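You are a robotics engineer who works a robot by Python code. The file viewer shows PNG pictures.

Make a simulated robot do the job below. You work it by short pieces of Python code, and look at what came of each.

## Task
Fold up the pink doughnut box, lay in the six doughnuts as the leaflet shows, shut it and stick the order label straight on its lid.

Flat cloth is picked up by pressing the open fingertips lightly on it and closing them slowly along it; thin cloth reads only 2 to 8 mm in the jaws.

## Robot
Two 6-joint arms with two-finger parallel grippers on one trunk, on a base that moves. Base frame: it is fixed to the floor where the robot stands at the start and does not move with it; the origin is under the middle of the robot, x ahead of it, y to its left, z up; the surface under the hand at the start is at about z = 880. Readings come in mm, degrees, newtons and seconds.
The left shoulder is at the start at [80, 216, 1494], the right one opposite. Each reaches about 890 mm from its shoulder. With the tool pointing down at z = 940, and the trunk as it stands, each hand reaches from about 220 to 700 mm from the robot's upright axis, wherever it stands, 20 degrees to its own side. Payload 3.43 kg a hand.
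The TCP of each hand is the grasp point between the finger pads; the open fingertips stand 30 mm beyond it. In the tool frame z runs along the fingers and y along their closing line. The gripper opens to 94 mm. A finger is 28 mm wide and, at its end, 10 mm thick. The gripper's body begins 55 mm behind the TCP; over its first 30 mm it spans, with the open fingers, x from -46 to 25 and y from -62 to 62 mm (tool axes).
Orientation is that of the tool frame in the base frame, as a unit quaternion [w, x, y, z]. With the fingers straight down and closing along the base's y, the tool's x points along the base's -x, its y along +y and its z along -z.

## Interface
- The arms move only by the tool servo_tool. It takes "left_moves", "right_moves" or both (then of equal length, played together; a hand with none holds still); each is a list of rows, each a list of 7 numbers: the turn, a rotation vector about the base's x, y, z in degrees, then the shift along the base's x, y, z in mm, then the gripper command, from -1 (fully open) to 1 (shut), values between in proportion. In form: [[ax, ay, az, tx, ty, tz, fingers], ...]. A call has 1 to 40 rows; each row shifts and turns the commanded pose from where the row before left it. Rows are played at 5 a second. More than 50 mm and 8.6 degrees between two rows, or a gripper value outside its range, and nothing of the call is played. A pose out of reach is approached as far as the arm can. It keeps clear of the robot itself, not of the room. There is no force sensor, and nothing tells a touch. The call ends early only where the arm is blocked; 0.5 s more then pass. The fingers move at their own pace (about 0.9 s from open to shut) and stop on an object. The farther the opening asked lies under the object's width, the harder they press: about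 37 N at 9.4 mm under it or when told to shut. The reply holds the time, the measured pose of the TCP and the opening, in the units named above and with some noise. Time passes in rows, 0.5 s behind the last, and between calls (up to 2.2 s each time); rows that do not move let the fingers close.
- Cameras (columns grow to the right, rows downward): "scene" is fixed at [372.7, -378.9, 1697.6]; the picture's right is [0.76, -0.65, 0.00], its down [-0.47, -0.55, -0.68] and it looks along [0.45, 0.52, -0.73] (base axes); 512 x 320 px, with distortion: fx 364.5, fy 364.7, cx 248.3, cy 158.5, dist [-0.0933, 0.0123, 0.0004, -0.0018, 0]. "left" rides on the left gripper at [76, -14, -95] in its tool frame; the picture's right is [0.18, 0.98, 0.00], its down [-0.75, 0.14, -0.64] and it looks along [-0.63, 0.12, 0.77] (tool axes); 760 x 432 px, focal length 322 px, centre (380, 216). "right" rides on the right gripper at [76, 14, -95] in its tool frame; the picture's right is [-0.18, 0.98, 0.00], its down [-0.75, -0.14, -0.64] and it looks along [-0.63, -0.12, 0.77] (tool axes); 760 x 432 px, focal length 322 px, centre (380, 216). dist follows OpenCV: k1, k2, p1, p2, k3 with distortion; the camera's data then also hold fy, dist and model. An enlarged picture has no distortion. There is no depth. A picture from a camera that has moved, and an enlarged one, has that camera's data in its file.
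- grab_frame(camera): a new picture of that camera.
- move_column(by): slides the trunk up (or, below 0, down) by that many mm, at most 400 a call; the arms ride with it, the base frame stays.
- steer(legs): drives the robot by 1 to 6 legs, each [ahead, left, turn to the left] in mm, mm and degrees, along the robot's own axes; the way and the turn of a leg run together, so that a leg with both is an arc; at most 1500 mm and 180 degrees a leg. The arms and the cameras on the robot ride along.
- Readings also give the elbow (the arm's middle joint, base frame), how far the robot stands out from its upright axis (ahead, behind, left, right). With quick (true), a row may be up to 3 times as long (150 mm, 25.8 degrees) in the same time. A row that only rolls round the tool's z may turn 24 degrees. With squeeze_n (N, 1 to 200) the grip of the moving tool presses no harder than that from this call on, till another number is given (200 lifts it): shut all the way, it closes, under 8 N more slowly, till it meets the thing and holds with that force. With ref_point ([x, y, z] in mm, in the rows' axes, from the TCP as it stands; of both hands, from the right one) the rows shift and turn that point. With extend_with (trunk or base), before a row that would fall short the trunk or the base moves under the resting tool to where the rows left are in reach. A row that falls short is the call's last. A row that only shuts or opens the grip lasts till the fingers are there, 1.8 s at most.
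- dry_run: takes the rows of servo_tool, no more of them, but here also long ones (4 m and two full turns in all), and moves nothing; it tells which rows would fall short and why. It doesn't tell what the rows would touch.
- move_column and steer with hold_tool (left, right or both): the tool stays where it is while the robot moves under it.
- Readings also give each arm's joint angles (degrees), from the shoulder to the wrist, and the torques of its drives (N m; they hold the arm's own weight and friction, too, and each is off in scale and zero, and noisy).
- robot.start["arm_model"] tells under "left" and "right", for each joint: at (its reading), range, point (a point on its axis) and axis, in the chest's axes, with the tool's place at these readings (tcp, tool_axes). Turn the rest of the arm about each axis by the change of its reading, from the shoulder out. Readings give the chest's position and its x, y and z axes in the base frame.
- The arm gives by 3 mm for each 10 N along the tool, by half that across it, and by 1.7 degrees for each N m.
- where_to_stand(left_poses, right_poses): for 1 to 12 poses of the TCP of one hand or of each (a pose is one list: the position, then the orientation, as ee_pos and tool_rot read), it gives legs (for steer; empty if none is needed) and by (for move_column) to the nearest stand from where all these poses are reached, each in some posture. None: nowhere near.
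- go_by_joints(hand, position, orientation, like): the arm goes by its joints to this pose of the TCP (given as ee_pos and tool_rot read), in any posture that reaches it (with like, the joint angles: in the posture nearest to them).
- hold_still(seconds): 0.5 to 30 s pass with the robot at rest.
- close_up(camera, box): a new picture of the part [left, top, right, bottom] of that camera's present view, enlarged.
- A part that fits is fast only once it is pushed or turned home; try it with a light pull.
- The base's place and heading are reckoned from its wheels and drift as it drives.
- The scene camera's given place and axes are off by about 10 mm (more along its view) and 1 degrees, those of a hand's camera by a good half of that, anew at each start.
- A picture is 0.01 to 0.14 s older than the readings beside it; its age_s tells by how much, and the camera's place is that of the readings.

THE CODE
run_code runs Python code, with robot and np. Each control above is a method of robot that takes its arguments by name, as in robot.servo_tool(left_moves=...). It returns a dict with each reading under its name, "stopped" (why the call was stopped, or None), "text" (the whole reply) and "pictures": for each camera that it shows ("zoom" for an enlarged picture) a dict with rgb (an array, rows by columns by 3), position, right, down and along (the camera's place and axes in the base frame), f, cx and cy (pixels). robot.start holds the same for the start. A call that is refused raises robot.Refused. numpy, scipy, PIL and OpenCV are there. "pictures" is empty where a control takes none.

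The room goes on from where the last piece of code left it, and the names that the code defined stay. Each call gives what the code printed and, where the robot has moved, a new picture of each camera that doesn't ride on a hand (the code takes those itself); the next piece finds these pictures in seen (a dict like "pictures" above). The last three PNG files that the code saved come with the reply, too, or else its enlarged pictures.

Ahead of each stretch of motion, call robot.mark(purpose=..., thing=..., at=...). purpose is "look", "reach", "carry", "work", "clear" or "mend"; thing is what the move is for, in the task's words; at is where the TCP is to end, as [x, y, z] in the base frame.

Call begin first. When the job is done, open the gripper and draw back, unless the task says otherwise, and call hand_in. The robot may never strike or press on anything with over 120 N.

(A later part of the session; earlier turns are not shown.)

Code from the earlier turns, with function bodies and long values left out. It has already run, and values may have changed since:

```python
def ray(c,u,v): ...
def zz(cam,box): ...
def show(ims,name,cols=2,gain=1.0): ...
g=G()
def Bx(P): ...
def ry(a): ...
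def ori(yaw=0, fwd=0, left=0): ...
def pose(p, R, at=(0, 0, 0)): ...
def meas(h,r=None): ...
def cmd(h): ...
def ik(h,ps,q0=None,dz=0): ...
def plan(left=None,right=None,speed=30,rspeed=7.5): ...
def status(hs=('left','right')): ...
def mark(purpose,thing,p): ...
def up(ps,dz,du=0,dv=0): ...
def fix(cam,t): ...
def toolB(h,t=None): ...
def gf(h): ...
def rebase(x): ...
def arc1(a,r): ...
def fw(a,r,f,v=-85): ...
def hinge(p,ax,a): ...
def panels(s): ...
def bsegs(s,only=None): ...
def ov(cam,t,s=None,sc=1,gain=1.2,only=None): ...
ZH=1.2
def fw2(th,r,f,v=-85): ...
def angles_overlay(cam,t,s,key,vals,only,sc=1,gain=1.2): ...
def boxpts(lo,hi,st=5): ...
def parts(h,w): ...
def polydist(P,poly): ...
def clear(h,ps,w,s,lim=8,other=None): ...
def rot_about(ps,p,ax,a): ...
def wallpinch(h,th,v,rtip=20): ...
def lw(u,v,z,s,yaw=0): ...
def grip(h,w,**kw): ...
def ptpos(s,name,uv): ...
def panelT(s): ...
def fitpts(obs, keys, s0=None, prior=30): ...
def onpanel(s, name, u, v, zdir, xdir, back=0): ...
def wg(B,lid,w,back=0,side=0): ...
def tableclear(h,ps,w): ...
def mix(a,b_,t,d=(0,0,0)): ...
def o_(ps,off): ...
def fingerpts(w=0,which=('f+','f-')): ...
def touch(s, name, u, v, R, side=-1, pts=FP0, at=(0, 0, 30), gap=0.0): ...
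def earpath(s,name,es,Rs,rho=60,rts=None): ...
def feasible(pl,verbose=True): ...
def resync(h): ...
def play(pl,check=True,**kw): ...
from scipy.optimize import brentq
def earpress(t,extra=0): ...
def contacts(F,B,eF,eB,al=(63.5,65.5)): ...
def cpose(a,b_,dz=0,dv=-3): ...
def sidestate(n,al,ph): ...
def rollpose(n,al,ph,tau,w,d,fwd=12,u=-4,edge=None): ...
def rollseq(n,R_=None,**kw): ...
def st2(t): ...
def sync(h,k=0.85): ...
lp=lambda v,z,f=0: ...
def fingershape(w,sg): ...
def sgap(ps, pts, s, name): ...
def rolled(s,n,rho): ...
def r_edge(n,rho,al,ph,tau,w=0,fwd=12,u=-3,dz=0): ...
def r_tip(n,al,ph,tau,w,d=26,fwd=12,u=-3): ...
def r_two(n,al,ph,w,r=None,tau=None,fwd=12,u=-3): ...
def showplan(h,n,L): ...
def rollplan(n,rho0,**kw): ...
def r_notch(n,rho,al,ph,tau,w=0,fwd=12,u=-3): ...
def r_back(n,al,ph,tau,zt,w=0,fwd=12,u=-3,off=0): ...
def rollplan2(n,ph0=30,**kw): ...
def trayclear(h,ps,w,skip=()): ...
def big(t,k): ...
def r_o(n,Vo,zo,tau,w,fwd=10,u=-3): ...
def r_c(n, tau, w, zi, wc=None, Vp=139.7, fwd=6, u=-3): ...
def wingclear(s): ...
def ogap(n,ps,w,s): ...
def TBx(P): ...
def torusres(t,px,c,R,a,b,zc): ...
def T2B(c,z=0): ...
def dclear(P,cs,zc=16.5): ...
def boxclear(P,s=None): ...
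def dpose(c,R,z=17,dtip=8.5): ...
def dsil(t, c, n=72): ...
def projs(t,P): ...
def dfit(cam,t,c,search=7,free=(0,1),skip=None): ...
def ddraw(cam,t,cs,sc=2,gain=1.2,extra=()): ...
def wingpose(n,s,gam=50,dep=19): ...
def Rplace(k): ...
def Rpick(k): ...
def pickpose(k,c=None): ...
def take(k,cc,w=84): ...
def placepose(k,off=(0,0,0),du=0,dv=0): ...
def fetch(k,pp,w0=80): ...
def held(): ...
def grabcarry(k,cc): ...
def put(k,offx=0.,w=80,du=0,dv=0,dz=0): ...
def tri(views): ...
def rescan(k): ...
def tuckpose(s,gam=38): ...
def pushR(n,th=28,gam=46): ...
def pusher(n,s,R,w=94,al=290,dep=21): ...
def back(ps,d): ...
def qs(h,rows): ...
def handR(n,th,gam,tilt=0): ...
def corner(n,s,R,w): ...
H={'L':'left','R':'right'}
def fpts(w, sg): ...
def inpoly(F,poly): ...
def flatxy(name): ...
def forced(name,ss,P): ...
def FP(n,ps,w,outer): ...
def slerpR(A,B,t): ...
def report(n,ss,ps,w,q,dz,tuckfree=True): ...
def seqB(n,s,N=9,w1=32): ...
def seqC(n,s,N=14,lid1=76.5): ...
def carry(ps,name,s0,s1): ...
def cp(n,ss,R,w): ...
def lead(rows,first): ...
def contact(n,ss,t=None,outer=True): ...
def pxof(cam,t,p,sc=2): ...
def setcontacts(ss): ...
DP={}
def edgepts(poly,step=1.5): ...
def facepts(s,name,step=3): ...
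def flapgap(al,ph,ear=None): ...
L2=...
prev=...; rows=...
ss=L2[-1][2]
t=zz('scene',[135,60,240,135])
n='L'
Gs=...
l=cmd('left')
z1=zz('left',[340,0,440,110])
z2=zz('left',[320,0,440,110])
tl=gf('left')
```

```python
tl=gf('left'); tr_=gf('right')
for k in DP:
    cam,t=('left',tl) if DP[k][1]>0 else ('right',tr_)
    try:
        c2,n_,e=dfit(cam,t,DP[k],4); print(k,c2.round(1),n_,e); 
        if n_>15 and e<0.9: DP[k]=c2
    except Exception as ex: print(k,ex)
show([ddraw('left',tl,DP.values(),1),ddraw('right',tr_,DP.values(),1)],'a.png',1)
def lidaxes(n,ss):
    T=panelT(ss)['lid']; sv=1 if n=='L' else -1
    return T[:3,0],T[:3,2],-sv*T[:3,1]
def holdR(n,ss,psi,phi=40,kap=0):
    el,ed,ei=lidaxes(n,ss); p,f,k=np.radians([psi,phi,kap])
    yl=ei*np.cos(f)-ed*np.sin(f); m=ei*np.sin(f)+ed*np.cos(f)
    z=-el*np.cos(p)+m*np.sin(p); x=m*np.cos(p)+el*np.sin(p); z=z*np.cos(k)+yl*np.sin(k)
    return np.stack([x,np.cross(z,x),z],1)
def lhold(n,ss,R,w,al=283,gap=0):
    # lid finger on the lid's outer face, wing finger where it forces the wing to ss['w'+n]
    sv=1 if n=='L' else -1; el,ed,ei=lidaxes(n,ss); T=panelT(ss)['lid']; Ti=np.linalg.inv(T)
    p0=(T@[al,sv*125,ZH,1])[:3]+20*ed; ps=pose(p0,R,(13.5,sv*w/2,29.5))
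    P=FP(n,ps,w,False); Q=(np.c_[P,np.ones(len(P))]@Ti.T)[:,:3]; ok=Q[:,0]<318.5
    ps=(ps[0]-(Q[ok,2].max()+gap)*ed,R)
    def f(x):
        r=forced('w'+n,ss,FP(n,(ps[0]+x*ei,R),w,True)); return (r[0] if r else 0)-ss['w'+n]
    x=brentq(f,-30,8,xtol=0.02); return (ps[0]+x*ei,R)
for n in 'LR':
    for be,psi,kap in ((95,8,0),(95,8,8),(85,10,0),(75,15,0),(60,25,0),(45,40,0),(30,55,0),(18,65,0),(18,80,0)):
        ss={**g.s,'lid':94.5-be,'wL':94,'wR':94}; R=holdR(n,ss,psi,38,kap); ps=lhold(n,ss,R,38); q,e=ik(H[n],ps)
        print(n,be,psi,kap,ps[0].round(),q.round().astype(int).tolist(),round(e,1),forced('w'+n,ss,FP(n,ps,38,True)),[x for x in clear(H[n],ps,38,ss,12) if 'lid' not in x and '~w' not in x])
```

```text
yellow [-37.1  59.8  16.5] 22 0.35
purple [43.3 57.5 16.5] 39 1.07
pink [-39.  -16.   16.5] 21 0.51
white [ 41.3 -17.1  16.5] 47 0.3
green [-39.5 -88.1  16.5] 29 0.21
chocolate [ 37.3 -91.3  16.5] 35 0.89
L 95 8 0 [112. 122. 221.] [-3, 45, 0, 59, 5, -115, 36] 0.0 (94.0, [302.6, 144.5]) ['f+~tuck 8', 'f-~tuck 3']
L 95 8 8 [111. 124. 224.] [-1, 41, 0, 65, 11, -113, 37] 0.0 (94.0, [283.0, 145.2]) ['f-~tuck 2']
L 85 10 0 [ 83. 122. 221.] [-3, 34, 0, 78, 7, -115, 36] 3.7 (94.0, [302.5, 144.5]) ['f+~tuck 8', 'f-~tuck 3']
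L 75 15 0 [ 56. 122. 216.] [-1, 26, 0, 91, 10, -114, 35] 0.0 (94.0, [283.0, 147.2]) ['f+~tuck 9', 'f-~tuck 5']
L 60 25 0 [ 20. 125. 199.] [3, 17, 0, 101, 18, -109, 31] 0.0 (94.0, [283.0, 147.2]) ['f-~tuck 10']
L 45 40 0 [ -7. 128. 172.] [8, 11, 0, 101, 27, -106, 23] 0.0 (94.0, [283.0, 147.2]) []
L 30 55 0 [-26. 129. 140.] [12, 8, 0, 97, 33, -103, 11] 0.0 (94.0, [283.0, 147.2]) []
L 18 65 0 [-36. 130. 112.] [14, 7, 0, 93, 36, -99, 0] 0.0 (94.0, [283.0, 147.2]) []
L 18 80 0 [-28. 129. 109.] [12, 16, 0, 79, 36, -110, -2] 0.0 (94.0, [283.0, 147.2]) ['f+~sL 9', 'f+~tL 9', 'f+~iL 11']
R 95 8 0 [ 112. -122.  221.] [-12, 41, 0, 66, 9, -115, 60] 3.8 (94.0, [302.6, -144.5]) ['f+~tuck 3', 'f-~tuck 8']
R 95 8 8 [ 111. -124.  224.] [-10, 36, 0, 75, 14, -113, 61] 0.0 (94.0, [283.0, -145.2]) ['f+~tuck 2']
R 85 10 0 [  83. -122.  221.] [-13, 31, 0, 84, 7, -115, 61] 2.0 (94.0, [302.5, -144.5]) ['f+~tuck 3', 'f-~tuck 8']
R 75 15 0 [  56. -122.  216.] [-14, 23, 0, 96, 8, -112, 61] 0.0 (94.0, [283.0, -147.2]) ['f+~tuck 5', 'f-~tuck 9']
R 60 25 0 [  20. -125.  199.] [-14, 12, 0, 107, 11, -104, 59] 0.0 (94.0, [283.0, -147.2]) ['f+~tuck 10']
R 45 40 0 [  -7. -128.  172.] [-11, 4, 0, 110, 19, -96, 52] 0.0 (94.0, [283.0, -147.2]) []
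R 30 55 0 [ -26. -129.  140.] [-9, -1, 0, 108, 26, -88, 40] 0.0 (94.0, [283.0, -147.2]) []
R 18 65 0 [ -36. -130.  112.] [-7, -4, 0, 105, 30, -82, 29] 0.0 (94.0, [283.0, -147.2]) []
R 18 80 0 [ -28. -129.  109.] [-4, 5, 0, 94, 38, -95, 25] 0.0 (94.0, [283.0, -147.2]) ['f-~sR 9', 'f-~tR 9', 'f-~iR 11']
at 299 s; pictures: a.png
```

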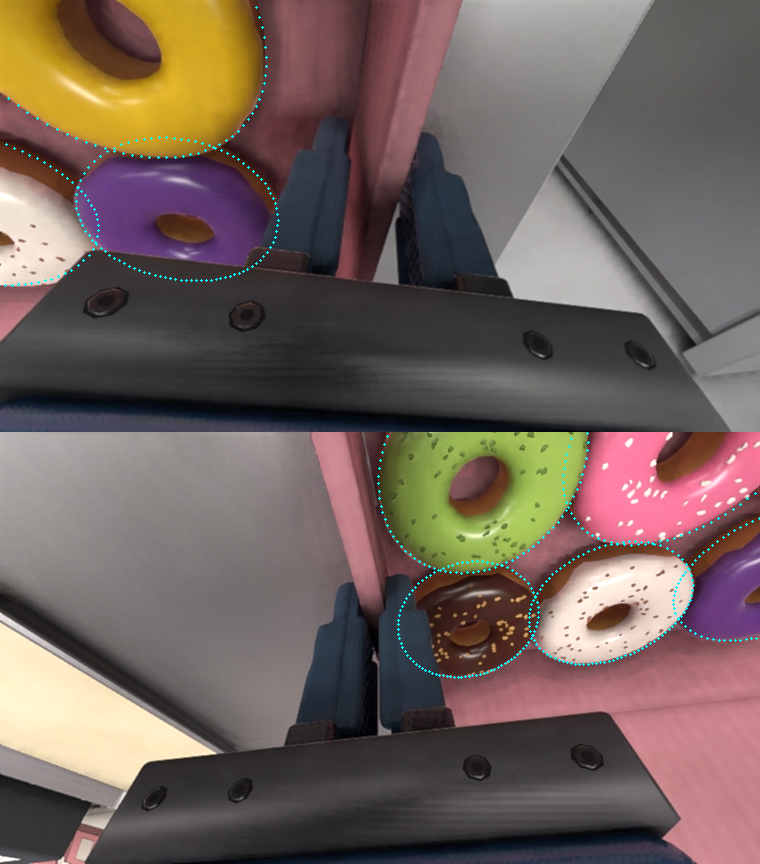

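```python
print(sync('right',0.0), meas('right')[0], cmd('right')[0])
off=cmd('right')[0]-meas('right')[0]   # slight offset between command and reading
R8=ori(0,5,-8)
def rp(z,w,Vp=-126.6): return (pose([-1,Vp,z],R8,(0,w/2,30))[0]+off*[1,0,0],R8)
c=cmd('right')
rows=[(c,20),(mix(c,rp(36,20),0.6),20),(rp(33,20),20),(rp(24,20),20),(rp(17,20),20),(rp(13,20),20)]
base=rp(13,20); rows+=[(base,w) for w in (27,34,41,48,48)]
for ps,w in rows:
    P=fingershape(w,1)@ps[1].T+ps[0]; O=fingershape(w,-1)@ps[1].T+ps[0]; pn=panels(g.s)
    print((ps[0]+ps[1]@[0,w/2,30]).round(1),w,'dough %.1f'%dclear(P,[DP['green'],DP['chocolate']]),'in~wall %.1f'%polydist(P,pn['iR']).min(),'out~wall %.1f'%polydist(O,pn['sR']).min())
```

```text
[ 1.  -0.2  0.2] [  -7.08 -131.78   67.15] [  -8.18 -132.6    66.71]
[  -4.  -122.5   37. ] 20 dough 6.4 in~wall 3.6 out~wall 3.6
[  -2.8 -125.    36.3] 20 dough 7.1 in~wall 2.9 out~wall 4.6
[  -2.1 -126.6   33. ] 20 dough 5.8 in~wall 1.5 out~wall 4.5
[  -2.1 -126.6   24. ] 20 dough 1.0 in~wall 1.5 out~wall 3.3
[  -2.1 -126.6   17. ] 20 dough -1.4 in~wall 1.5 out~wall 2.3
[  -2.1 -126.6   13. ] 20 dough -1.9 in~wall 1.5 out~wall 1.7
[  -2.1 -123.1   12.5] 27 dough -4.3 in~wall 5.0 out~wall 5.2
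[  -2.1 -119.7   12. ] 34 dough -6.8 in~wall 8.5 out~wall 8.7
[  -2.1 -116.2   11.5] 41 dough -9.0 in~wall 11.9 out~wall 12.2
[  -2.1 -112.7   11.1] 48 dough -10.9 in~wall 15.4 out~wall 15.7
[  -2.1 -112.7   11.1] 48 dough -10.9 in~wall 15.4 out~wall 15.7
at 299 s; pictures: none, as the robot has not moved
```

```python
mark('mend','doughnuts',base[0])
play({'right':rows[:6]}); status(['right'])
tr0=gf('right')
play({'right':rows[6:]}); status()
tl=gf('left'); tr_=gf('right')
for k in DP:
    cam,t=('left',tl) if DP[k][1]>0 else ('right',tr_)
    c2,n_,e=dfit(cam,t,DP[k]+[0,13,0],6); print(k,c2.round(1),n_,e); DP[k]=c2
show([tr0['rgb'],ddraw('left',tl,DP.values(),1),ddraw('right',tr_,DP.values(),1)],'a.png',2)
```

```text
right tcp [  -5.4 -131.8   44.6] err [-0.7  0.6  0.6] rot err [-0.1 -0.1  0.2] w 20.0 q [-24, 12, 0, 80, -9, -92, 30]
left tcp [ -5.4 133.3  44. ] err [0.7 0.2 0.8] rot err [ 0.2 -0.4  0. ] w 23.7 q [-7, 10, 0, 83, -8, -87, 0]
right tcp [  -5.2 -131.7   44.4] err [-0.5  0.6  0.4] rot err [-0.1 -0.1  0.2] w 48.0 q [-24, 12, 0, 80, -9, -92, 30]
yellow [-37.9  67.6  16.5] 23 0.33
purple [46.2 70.5 16.5] 28 1.05
pink [-37.   -3.1  16.5] 14 0.73
white [38.2 -9.9 16.5] 35 0.79
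green [-45.9 -82.4  16.5] 28 0.21
chocolate [ 36.  -83.2  16.5] 28 1.08
at 304 s; pictures: scene, a.png
```

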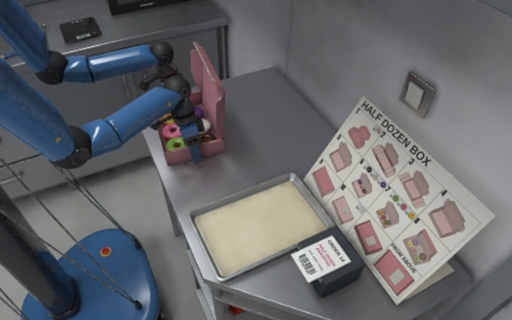

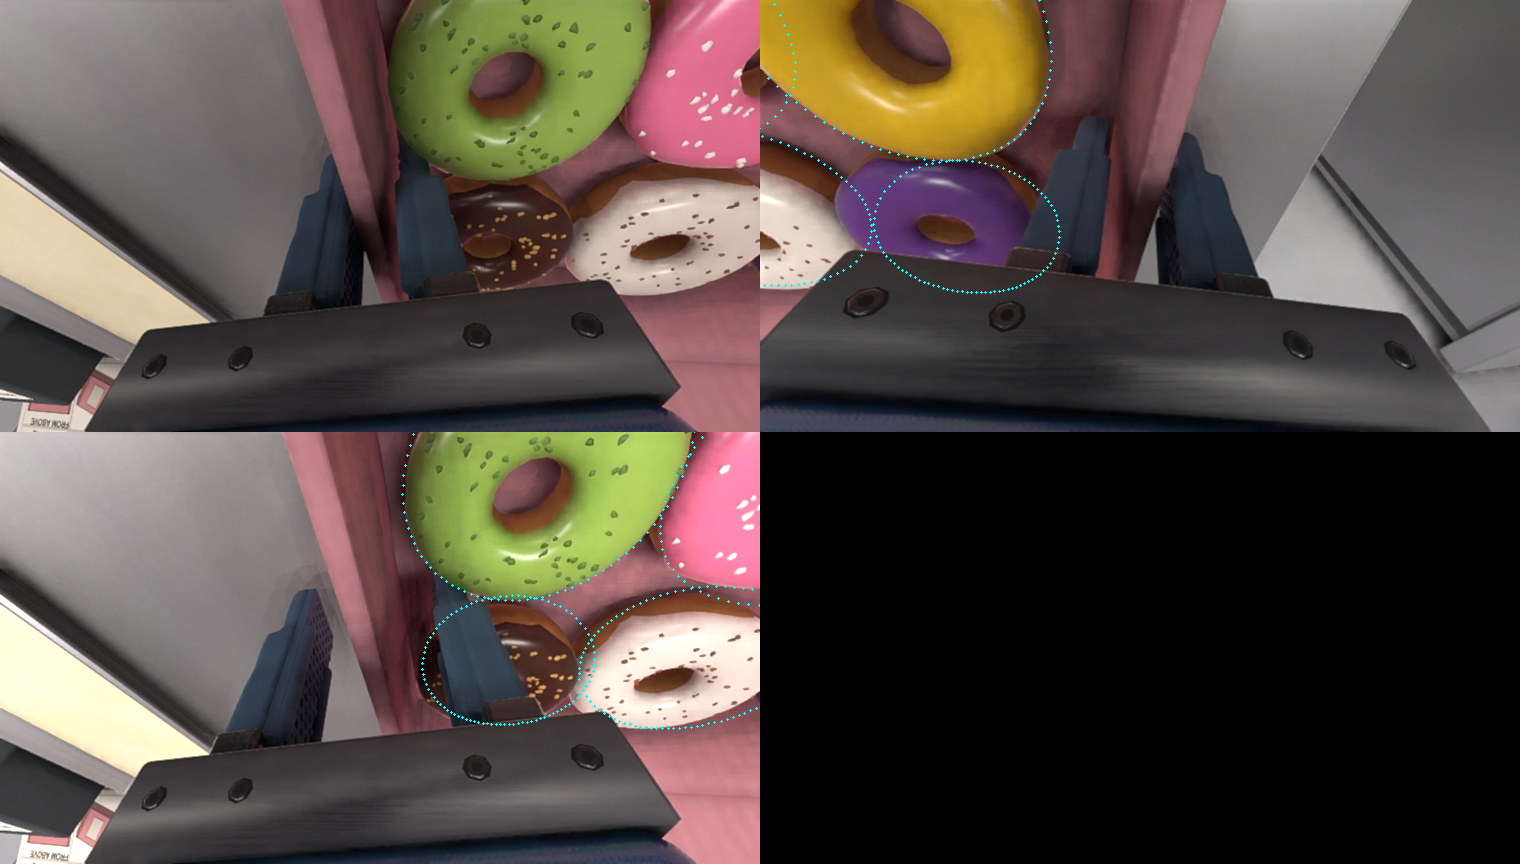

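```python
za=zz('right',[340,60,760,310]); zb=zz('left',[0,60,400,300]); ts=zz('scene',[150,85,240,170])
show([big(za,2)],'a.png',1,1.2); show([big(zb,2)],'b.png',1,1.2); show([ov('scene',ts,sc=2,gain=1.4,only=['base','F','B','s','t'])],'c.png',1)
```

```text
at 304 s; pictures: a.png, b.png, c.png
```

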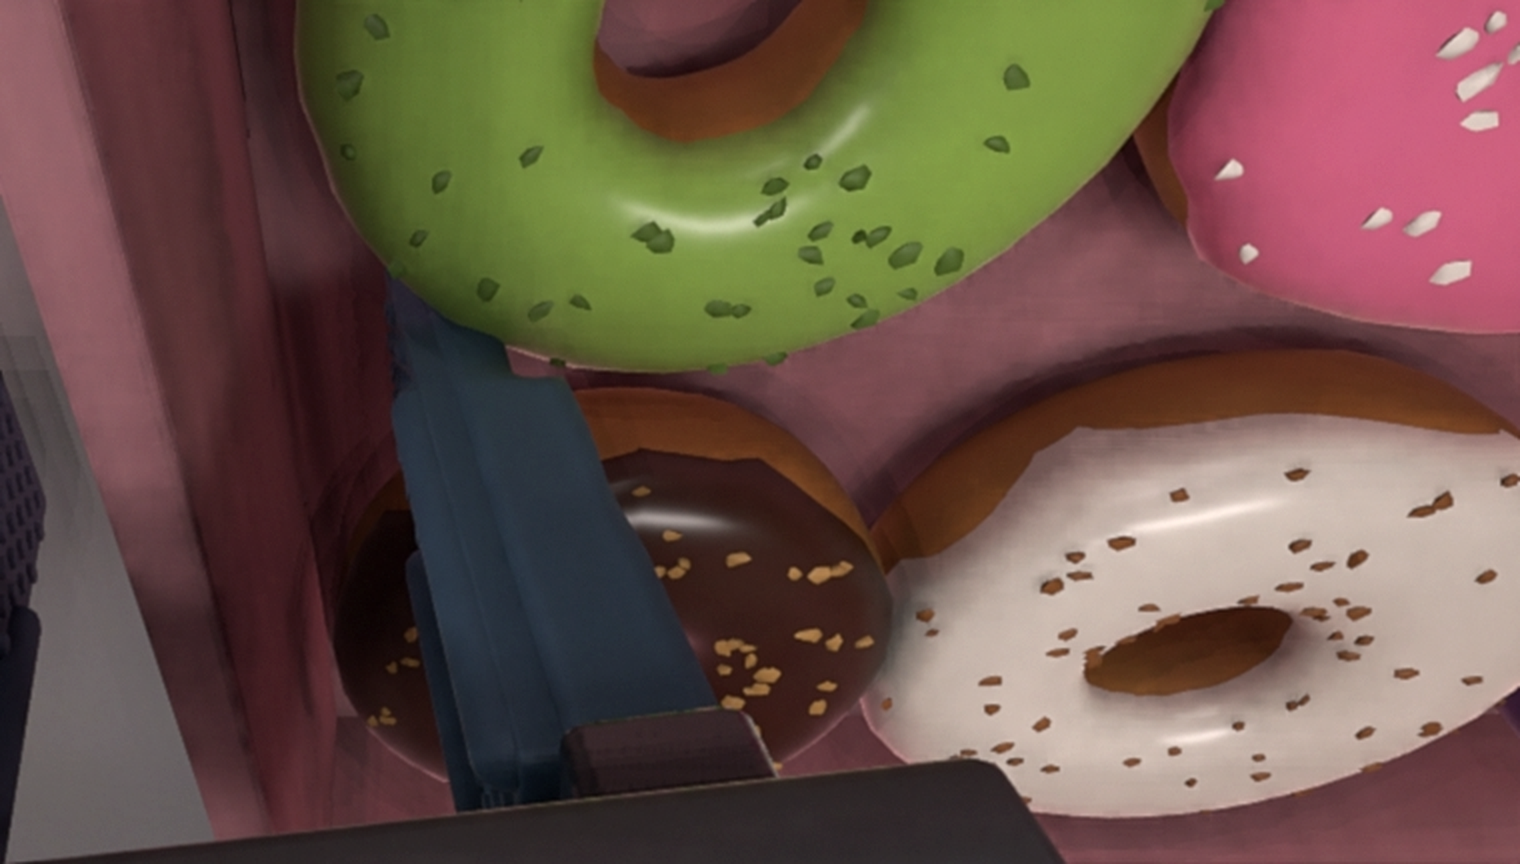

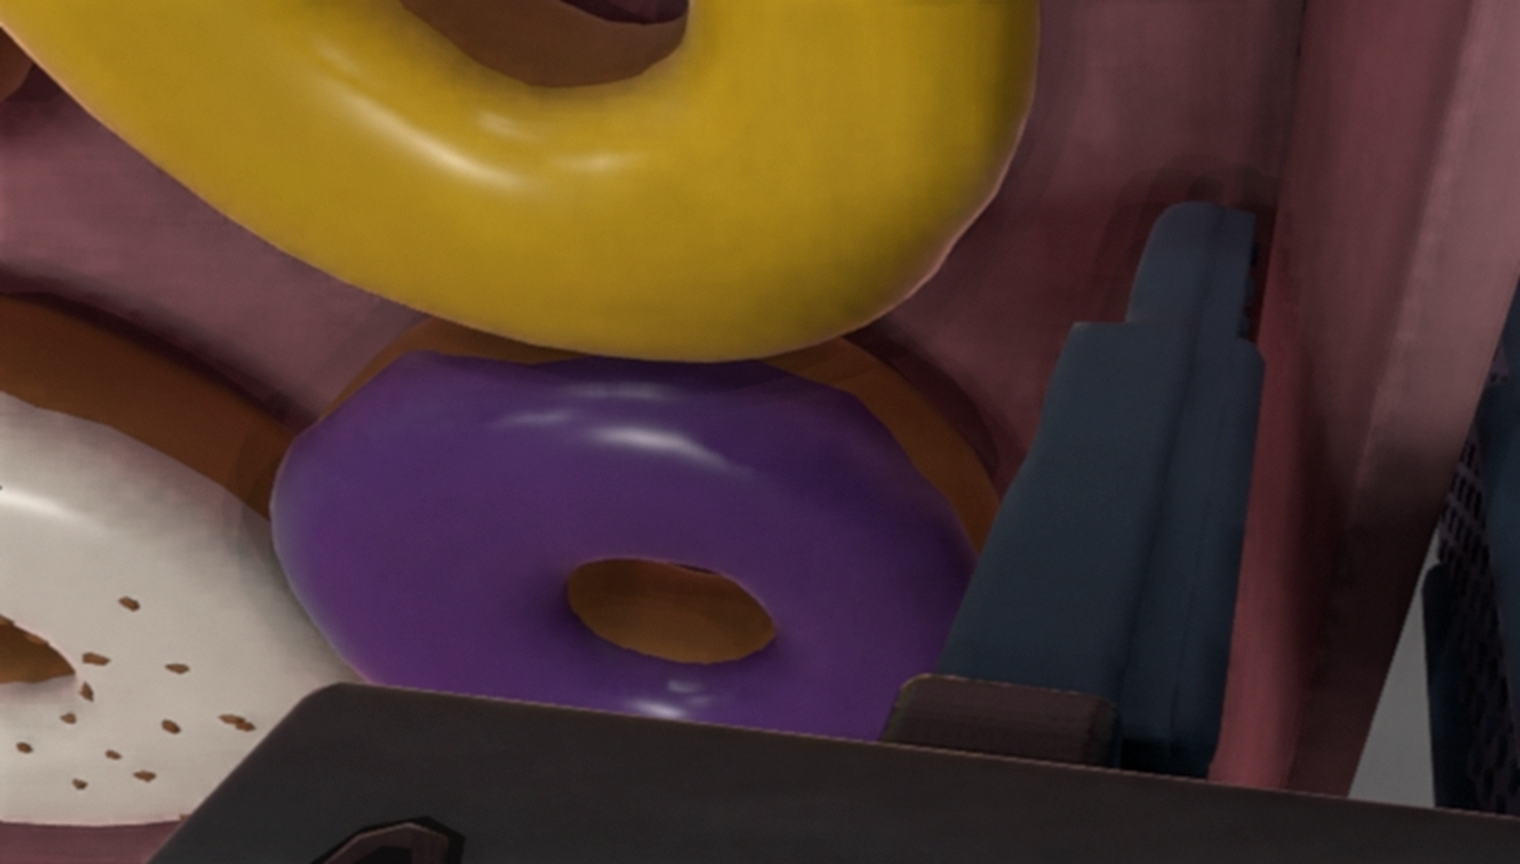

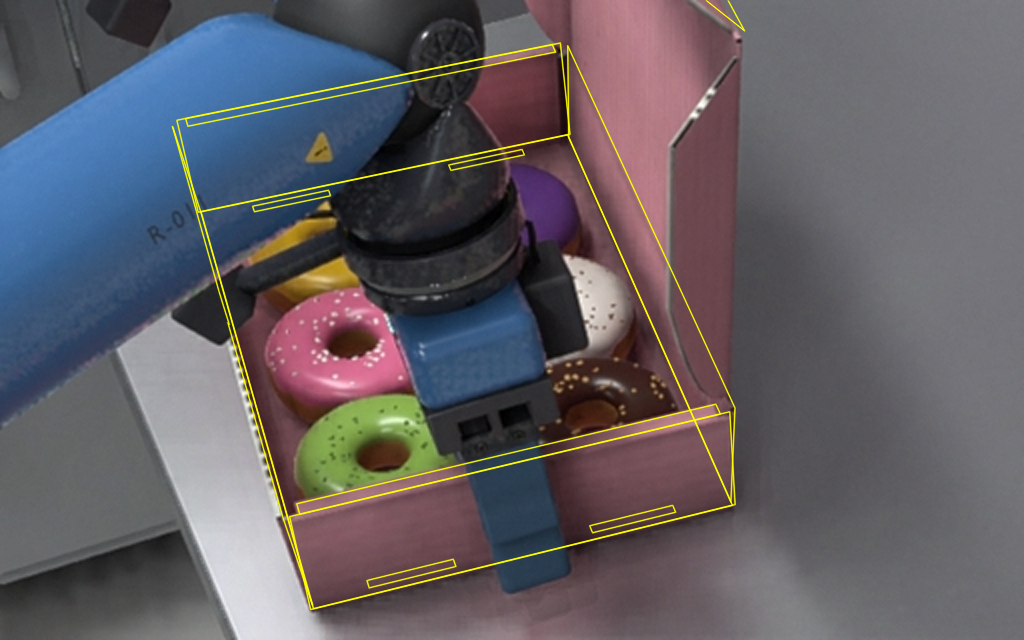

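```python
def hz(cam,t,px,sc,z):
    t=fix(cam,t); d=ray(t,px[0]/sc,px[1]/sc)@g.B; o=Bx(t['position']); return o+d*(z-o[2])/d[2]
print('white',hz('right',za,(1188,650),2,23.3).round(1),'purple',hz('left',zb,(672,611),2,23.3).round(1))
print('scene choc',hz('scene',ts,(592,415),2,23.3).round(1),'green',hz('scene',ts,(382,455),2,23.3).round(1),'pink',hz('scene',ts,(352,342),2,23.3).round(1))
for k,cam,t,c0 in (('chocolate','right',za,[44,-86,16.5]),('white','right',za,[41,-12,16.5]),('purple','left',zb,[39,61,16.5])):
    print(k,dfit(cam,t,c0,3))
cs=[np.array([44,-86,16.5]),np.array([41,-12,16.5]),np.array([39,62,16.5]),DP['green'],DP['yellow']]
show([ddraw('right',za,cs,1),ddraw('left',zb,cs,1)],'a.png',1,1.3)
```

```text
white [ 39.9 -17.5  23.3] purple [36.2 62.3 23.3]
scene choc [ 43.4 -85.2  23.3] green [-45.9 -79.6  23.3] pink [-43.2  -5.1  23.3]
chocolate (array([ 37.97, -88.88,  16.5 ]), 19, 0.81)
white (array([ 40.67, -17.03,  16.5 ]), 33, 0.79)
purple (array([44.66, 56.91, 16.5 ]), 15, 0.94)
at 304 s; pictures: a.png
```

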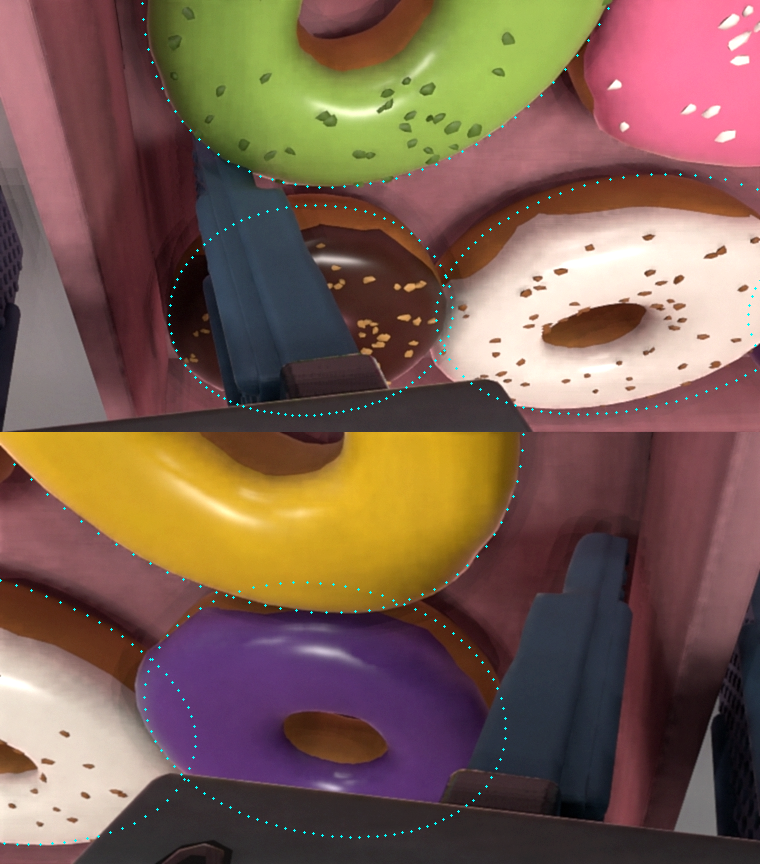

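```python
DP['chocolate']=np.array([41,-88,16.5]); DP['white']=np.array([41,-16,16.5]); DP['purple']=np.array([38,60,16.5]); DP['pink']=np.array([-43,-7,16.5])
Rk=ori(0,22,0); wk=70
best=None
for du in (-10,-8,-6,-4,-2):
    for z in np.arange(30,14,-0.5):
        ps=pose([41+du,-88,z],Rk,(13.5,wk/2+5,30)); d=dclear(fingershape(wk,1)@ps[1].T+ps[0],[DP['chocolate']])
        if d<1.5: break
    zz_=z+0.5; ps=pose([41+du,-88,zz_],Rk,(13.5,wk/2+5,30))
    for dv in np.arange(0,15,0.5):
        if dclear(fingershape(wk,1)@ps[1].T+ps[0]+[0,dv,0],[DP['chocolate']])<-0.5: break
    print(du,zz_,dv,clear('right',ps,wk,g.s,14),clear('right',up(ps,0,0,17),wk,g.s,14),ik('right',ps)[0].round())
```

```text
-10 21.0 5.0 ['body~wR 12'] ['f-~eBR 12', 'f-~sR 9', 'f-~tR 9'] [-22.   7.   0.  86. -11. -74.  30.]
-8 20.5 6.5 ['body~wR 10'] ['f-~eBR 12', 'f-~sR 9', 'f-~tR 9'] [-22.   7.   0.  86. -11. -74.  30.]
-6 21.5 8.5 ['body~wR 8'] ['f-~eBR 12', 'f-~sR 9', 'f-~tR 9'] [-22.   8.   0.  86. -11. -74.  30.]
-4 22.5 10.0 ['body~wR 6'] ['f-~eBR 12', 'f-~sR 9', 'f-~tR 9'] [-22.   8.   0.  86. -11. -74.  30.]
-2 23.0 11.0 ['body~wR 4'] ['f-~eBR 12', 'f-~sR 9', 'f-~tR 9', 'body~wR 14'] [-22.   8.   0.  85. -11. -74.  30.]
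at 304 s; pictures: none, as the robot has not moved
```

```python
Rk=ori(0,24,0); c=cmd('right')
hk=pose([31,-88.5,21],Rk,(13.5,wk/2+5,30))
pl=plan(right=[(up(c,14,0,-1),48,14),(up(c,27,2,-1),52,16),(up(hk,18),70,16),(up(hk,6),70,12),(hk,70,8),(up(hk,0,0,17.5),70,6)],rspeed=7)
for ps,w in pl['right']: print((ps[0]+ps[1]@[13.5,w/2+5,30]).round(),round(w),'dough %.1f'%dclear(fingershape(w,1)@ps[1].T+ps[0],DP.values()),clear('right',ps,w,g.s,8))
mark('mend','doughnuts',up(hk,0,0,17.5)[0])
play(pl); status()
tl=gf('left'); tr_=gf('right'); ts=zz('scene',[150,85,240,170])
show([tl,tr_,ts],'a.png',2,1.3)
```

```text
[ -16. -109.   22.] 48 dough -1.1 []
[ -13. -107.   36.] 52 dough 7.3 []
[   2. -101.   36.] 58 dough 7.0 []
[ 16. -95.  37.] 64 dough 5.3 []
[ 30. -89.  39.] 70 dough 10.7 []
[ 31. -88.  28.] 70 dough 4.4 []
[ 31. -88.  21.] 70 dough 1.6 []
[ 31. -82.  21.] 70 dough -1.1 []
[ 31. -77.  21.] 70 dough -4.6 []
[ 31. -71.  21.] 70 dough -7.7 []
left tcp [ -5.5 133.2  44.1] err [0.6 0.1 0.9] rot err [ 0.2 -0.4  0. ] w 23.7 q [-7, 10, 0, 83, -8, -87, 0]
right tcp [  31.  -109.6   54.8] err [-0.1  1.4  0.9] rot err [ 0.1 -0.   0.1] w 69.7 q [-25, 7, 0, 86, -13, -73, 33]
at 306 s; pictures: scene, a.png
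```

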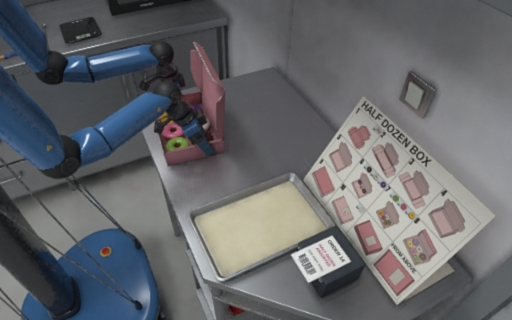

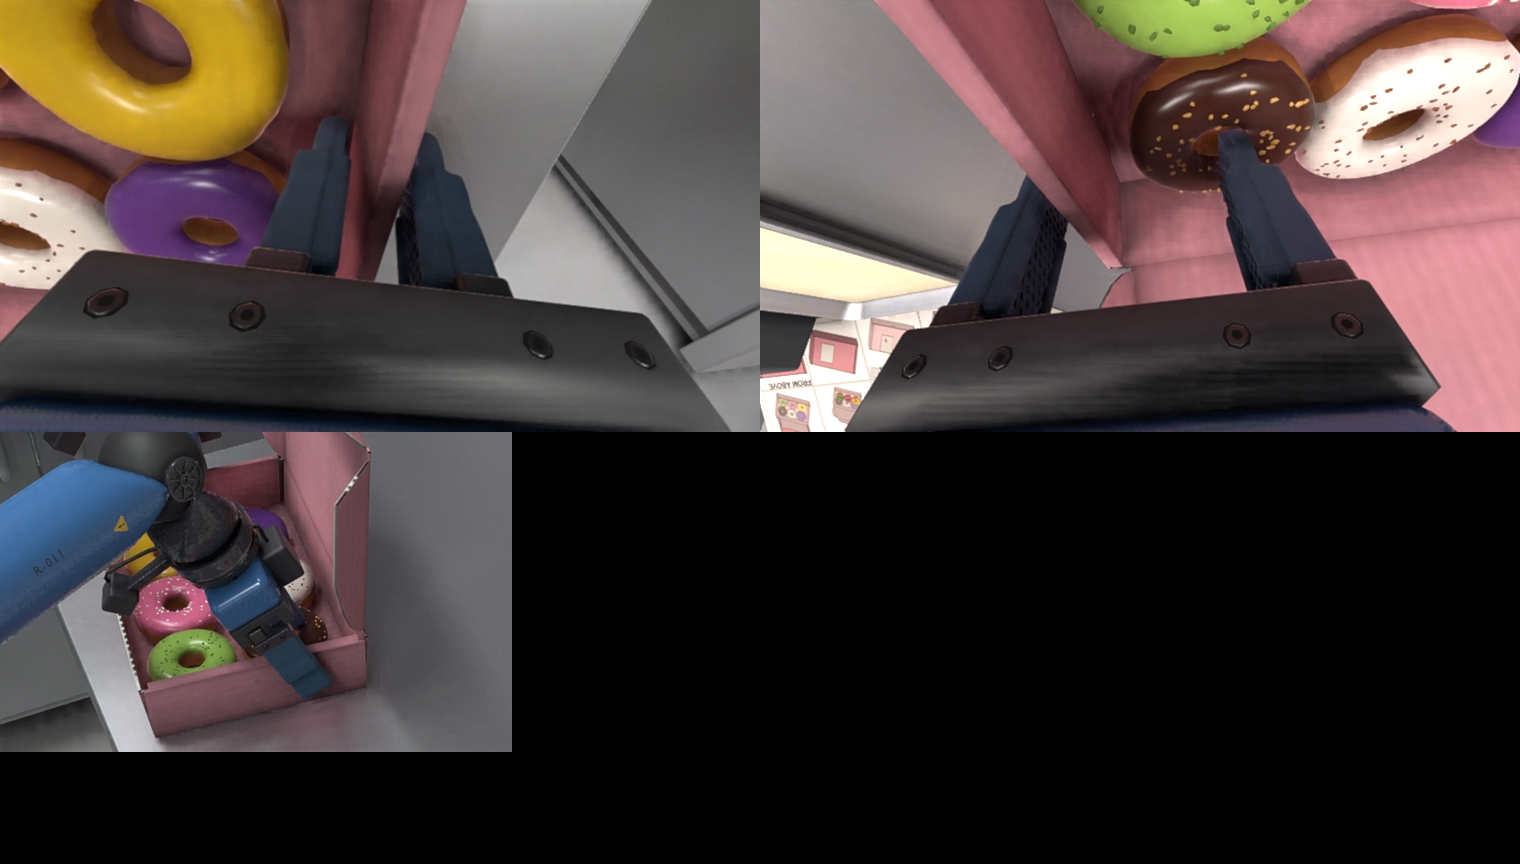

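```python
s=g.s; WH=46
def hp(n,be,th,psi,kap,gap=0,phi=30,w=WH,al=283):
    ss={**g.s,'lid':180-g.s['B']-be,'w'+n:th}; R=holdR(n,ss,psi,phi,kap); return lhold(n,ss,R,w,al,gap),ss
def lhold(n,ss,R,w,al=283,gap=0):
    sv=1 if n=='L' else -1; el,ed,ei=lidaxes(n,ss); T=panelT(ss)['lid']; Ti=np.linalg.inv(T)
    p0=(T@[al,sv*125,ZH,1])[:3]+20*ed; ps=pose(p0,R,(13.5,sv*w/2,29.5))
    P=FP(n,ps,w,False); Q=(np.c_[P,np.ones(len(P))]@Ti.T)[:,:3]; ok=Q[:,0]<318.5
    ps=(ps[0]-(Q[ok,2].max()+gap)*ed,R)
    def f(x):
        r=forced('w'+n,ss,FP(n,(ps[0]+x*ei,R),w,True)); return (r[0] if r else 0)-ss['w'+n]
    x=brentq(f,-36,8,xtol=0.02); return (ps[0]+x*ei,R)
def lidtouch(n,ss,ps,w):
    P=FP(n,ps,w,False); Q=(np.c_[P,np.ones(len(P))]@np.linalg.inv(panelT(ss)['lid']).T)[:,:3]; ok=(Q[:,0]<318.5); i=np.where(ok)[0][np.argmax(Q[ok,2])]; return Q[i].round(1).tolist()
KEY=[(95,44,2,12,3),(90,56,3,12,0),(84,72,5,11,0),(78,86,8,10,0),(72,94,12,8,0),(60,94,22,5,0),(45,94,36,2,0),(30,94,50,0,0),(18,94,60,0,0)]
for n in 'LR':
    q=None
    for be,th,psi,kap,gap in KEY:
        ps,ss=hp(n,be,th,psi,kap,gap); q,e=ik(H[n],ps,q)
        print(n,be,th,ps[0].round(),q[4:].round().astype(int).tolist(),round(e,1),'wing',forced('w'+n,ss,FP(n,ps,WH,True)),'lid',lidtouch(n,ss,ps,WH),[x for x in clear(H[n],ps,WH,ss,12) if 'lid' not in x and '~w' not in x])
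```

```text
L 95 44 [115. 135. 227.] [12, -111, 28] 0.0 wing (43.3, [283.0, 146.8]) lid [317.1, 108.9, -3.0] ['f-~tuck 4']
L 90 56 [ 97. 132. 228.] [13, -111, 28] 0.0 wing (56.0, [283.0, 147.1]) lid [317.1, 105.8, 0.0] ['f-~tuck 1']
L 84 72 [ 79. 126. 226.] [14, -111, 28] 0.0 wing (72.0, [283.0, 145.2]) lid [316.4, 100.0, 0.0] ['f-~tuck 1']
L 78 86 [ 62. 121. 223.] [15, -110, 28] 0.0 wing (86.0, [283.0, 145.5]) lid [309.8, 94.2, 0.0] ['f-~tuck 1']
L 72 94 [ 45. 119. 217.] [15, -109, 28] 0.0 wing (94.0, [283.0, 147.2]) lid [308.2, 91.3, 0.0] ['f-~tuck 2']
L 60 94 [ 18. 119. 201.] [18, -107, 25] 0.0 wing (94.0, [283.0, 148.0]) lid [286.7, 85.7, 0.0] ['f-~tuck 7']
L 45 94 [ -8. 120. 175.] [22, -104, 19] 0.0 wing (94.0, [283.0, 147.6]) lid [284.3, 85.3, 0.0] []
L 30 94 [-27. 120. 143.] [26, -100, 10] 0.0 wing (94.0, [283.0, 146.8]) lid [283.0, 84.9, 0.0] []
L 18 94 [-38. 121. 115.] [29, -95, 1] 0.0 wing (94.0, [283.0, 146.8]) lid [283.0, 84.9, 0.0] []
R 95 44 [ 115. -135.  227.] [12, -111, 51] 0.0 wing (43.3, [283.0, -146.8]) lid [317.1, -108.9, -3.0] ['f+~tuck 4']
R 90 56 [  97. -132.  228.] [11, -110, 52] 0.0 wing (56.0, [283.0, -147.1]) lid [317.1, -105.8, 0.0] ['f+~tuck 1']
R 84 72 [  79. -126.  226.] [9, -109, 53] 0.0 wing (72.0, [283.0, -145.2]) lid [316.4, -100.0, 0.0] ['f+~tuck 1']
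R 78 86 [  62. -121.  223.] [9, -107, 53] 0.0 wing (86.0, [283.0, -145.5]) lid [309.8, -94.2, 0.0] ['f+~tuck 1']
R 72 94 [  45. -119.  217.] [8, -105, 54] 0.0 wing (94.0, [283.0, -147.2]) lid [308.2, -91.3, 0.0] ['f+~tuck 2']
R 60 94 [  18. -119.  201.] [9, -102, 53] 0.0 wing (94.0, [283.0, -148.0]) lid [286.7, -85.7, 0.0] ['f+~tuck 7']
R 45 94 [  -8. -120.  175.] [13, -96, 48] 0.0 wing (94.0, [283.0, -147.6]) lid [284.3, -85.3, 0.0] []
R 30 94 [ -27. -120.  143.] [16, -89, 41] 0.0 wing (94.0, [283.0, -146.8]) lid [283.0, -84.9, 0.0] []
R 18 94 [ -38. -121.  115.] [19, -81, 34] 0.0 wing (94.0, [283.0, -146.8]) lid [283.0, -84.9, 0.0] []
at 306 s; pictures: none, as the robot has not moved
```

```python
s=g.s; P0={n:hp(n,95,44,2,12,3)[0] for n in 'LR'}
cl=cmd('left'); cr=cmd('right'); way={}
for n,c in (('L',cl),('R',cr)):
    sv=1 if n=='L' else -1; p=P0[n]
    pre=up(p,8,7,sv*16)
    first=[(up(c,22),32,14),(up(c,50),32,28)] if n=='L' else [(up(c,8,-2,-4),70,10),(up(c,44,-14,-8),70,22)]
    v1=(np.array([28,sv*172,200.]),ry(-10)@slerpR(c[1],p[1],0.5)); v2=(np.array([92,sv*188,250.]),ry(-6)@p[1])
    way[n]=first+[(v1,WH,40),(v2,WH,36),(pre,WH,22)]
pl=plan(left=way['L'],right=way['R'],rspeed=8); feasible(pl)
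for (pa,wa),(pb,wb) in zip(pl['left'],pl['right']): print(pa[0].round(),round(wa),clear('left',pa,wa,s,14),pb[0].round(),round(wb),clear('right',pb,wb,s,14,('left',pa,wa)))
```

```text
left 11 rows; ik err 0.0 margin 1 min [  -7   10    0   68   -8 -114   -1] max [  6  41   0 101  13 -89  26]
right 11 rows; ik err 0.0 margin 0 min [ -25    5    0   81  -13 -115   32] max [ -5  34   0 112  12 -74  50]
[ -6. 133.  56.] 29 ['f+~sL 11', 'f+~tL 11', 'f-~eFL 9', 'f-~eBL 9', 'f-~sL 11', 'f-~tL 9', 'f-~iL 5'] [  29. -115.   63.] 70 ['f-~sR 13', 'f-~tR 13', 'hands 106']
[ -6. 133.  74.] 32 ['f-~eFL 10', 'f-~eBL 11', 'f-~sL 13', 'f-~tL 9', 'f-~iL 7'] [  22. -117.   84.] 70 ['hands 109']
[ -3. 136. 102.] 33 ['f-~tL 14', 'f-~iL 14'] [  18. -125.  109.] 67 ['hands 124']
[  7. 149. 136.] 38 [] [  22. -143.  143.] 59 ['hands 169']
[ 18. 161. 170.] 42 [] [  26. -161.  178.] 51 ['hands 207']
[ 30. 173. 202.] 46 ['f-~wL 11'] [  36. -174.  206.] 46 ['f+~wR 5', 'hands 230']
[ 54. 179. 221.] 46 ['f-~wL -1'] [  57. -179.  223.] 46 ['f+~wR -1', 'hands 236']
[ 79. 185. 239.] 46 ['f-~wL 2'] [  78. -184.  239.] 46 ['f+~wR 1', 'hands 246']
[ 97. 181. 247.] 46 ['f-~wL 11'] [  96. -183.  248.] 46 ['f+~wR 11', 'hands 242']
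[110. 166. 241.] 46 ['f-~lid 5', 'f-~tuck 8', 'f-~wL 6'] [ 109. -167.  241.] 46 ['f+~lid 5', 'f+~tuck 8', 'f+~wR 5', 'hands 211']
[122. 151. 235.] 46 ['f-~lid 11', 'f-~tuck 11', 'f-~wL 13'] [ 122. -151.  235.] 46 ['f+~lid 11', 'f+~tuck 11', 'f+~wR 13', 'hands 180']
at 306 s; pictures: none, as the robot has not moved
```

```python
for n,c in (('L',cl),('R',cr)):
    sv=1 if n=='L' else -1; p=P0[n]
    pre=up(p,5,10,sv*13)
    first=[(up(c,22),32,14),(up(c,50),32,28)] if n=='L' else [(up(c,8,-2,-4),70,10),(up(c,44,-14,-8),70,22)]
    v1=(np.array([28,sv*192,185.]),ry(-12)@slerpR(c[1],p[1],0.5)); v2=(np.array([88,sv*203,228.]),ry(-9)@slerpR(c[1],p[1],0.9)); v3=(np.array([128,sv*178,236.]),ry(-3)@p[1])
    way[n]=first+[(v1,WH,42),(v2,WH,40),(v3,WH,30),(pre,WH,22)]
pl=plan(left=way['L'],right=way['R'],rspeed=8); feasible(pl)
for (pa,wa),(pb,wb) in zip(pl['left'],pl['right']): print(pa[0].round(),round(wa),clear('left',pa,wa,s,14),pb[0].round(),round(wb),clear('right',pb,wb,s,14))
```

```text
left 11 rows; ik err 0.0 margin 5 min [  -7   10    0   67   -8 -110   -1] max [  7  41   0  99  12 -89  26]
right 11 rows; ik err 0.0 margin 4 min [ -25    4    0   80  -13 -111   32] max [ -4  34   0 111  12 -74  50]
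[ -6. 133.  56.] 29 ['f+~sL 11', 'f+~tL 11', 'f-~eFL 9', 'f-~eBL 9', 'f-~sL 11', 'f-~tL 9', 'f-~iL 5'] [  29. -115.   63.] 70 ['f-~sR 13', 'f-~tR 13']
[ -6. 133.  73.] 32 ['f-~eFL 10', 'f-~eBL 11', 'f-~sL 13', 'f-~tL 9', 'f-~iL 7'] [  22. -117.   83.] 70 []
[ -3. 138. 101.] 33 ['f-~tL 12', 'f-~iL 12'] [  18. -126.  107.] 68 []
[  8. 158. 132.] 38 [] [  22. -153.  138.] 59 []
[ 20. 178. 164.] 43 [] [  26. -179.  169.] 50 ['f+~wR 10']
[ 37. 194. 192.] 46 ['f-~wL 11'] [  40. -194.  194.] 46 ['f+~wR 9']
[ 65. 199. 212.] 46 ['f-~wL 6'] [  65. -199.  211.] 46 ['f+~wR 5']
[ 93. 200. 229.] 46 [] [  89. -202.  228.] 46 []
[116. 185. 234.] 46 [] [ 114. -187.  233.] 46 []
[127. 168. 235.] 46 [] [ 127. -169.  235.] 46 []
[125. 148. 232.] 46 ['f-~lid 14', 'f-~tuck 14'] [ 125. -148.  232.] 46 ['f+~lid 14', 'f+~tuck 14']
at 306 s; pictures: none, as the robot has not moved
```

```python
for n,c in (('L',cl),('R',cr)):
    sv=1 if n=='L' else -1
    way[n][2]=(up(way[n][2][0],0,-3,sv*6),WH,42); way[n][3]=(up(way[n][3][0],0,0,sv*6),WH,40)
pl=plan(left=way['L'],right=way['R'],rspeed=8)
pl['left']=[(cl,31)]+[(p,max(w,31)) for p,w in pl['left']]; pl['right']=[(up(cr,1,0,-2),70)]+pl['right']
print(min(polydist(FP(n,ps,w,False),panels(s)['w'+n]).min() for n in 'LR' for ps,w in pl[H[n]]))
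mark('reach','lid of the doughnut box',P0['R'][0])
play(pl); status(); print(sync('left'),sync('right'))
t=zz('scene',[135,20,295,175]); tl=gf('left'); tr_=gf('right')
show([ov('scene',t,sc=2)],'a.png',1); show([ov('left',tl,sc=2)],'b.png',1,1.0); show([ov('right',tr_,sc=2)],'c.png',1,1.0)
```

```text
12.368182206217913
left tcp [127.4 147.7 234.3] err [ 2.  -0.2  2.6] rot err [ 0.2 -0.1 -0.3] w 45.9 q [1, 41, 0, 67, 12, -111, 26]
right tcp [ 124.  -146.3  234.8] err [-1.4  1.5  3.1] rot err [-0.1 -0.   0.3] w 46.1 q [-8, 34, 0, 80, 12, -112, 50]
[ 1.4 -0.4  2.7] [-1.4  0.6  2. ]
at 309 s; pictures: scene, a.png, b.png, c.png
```

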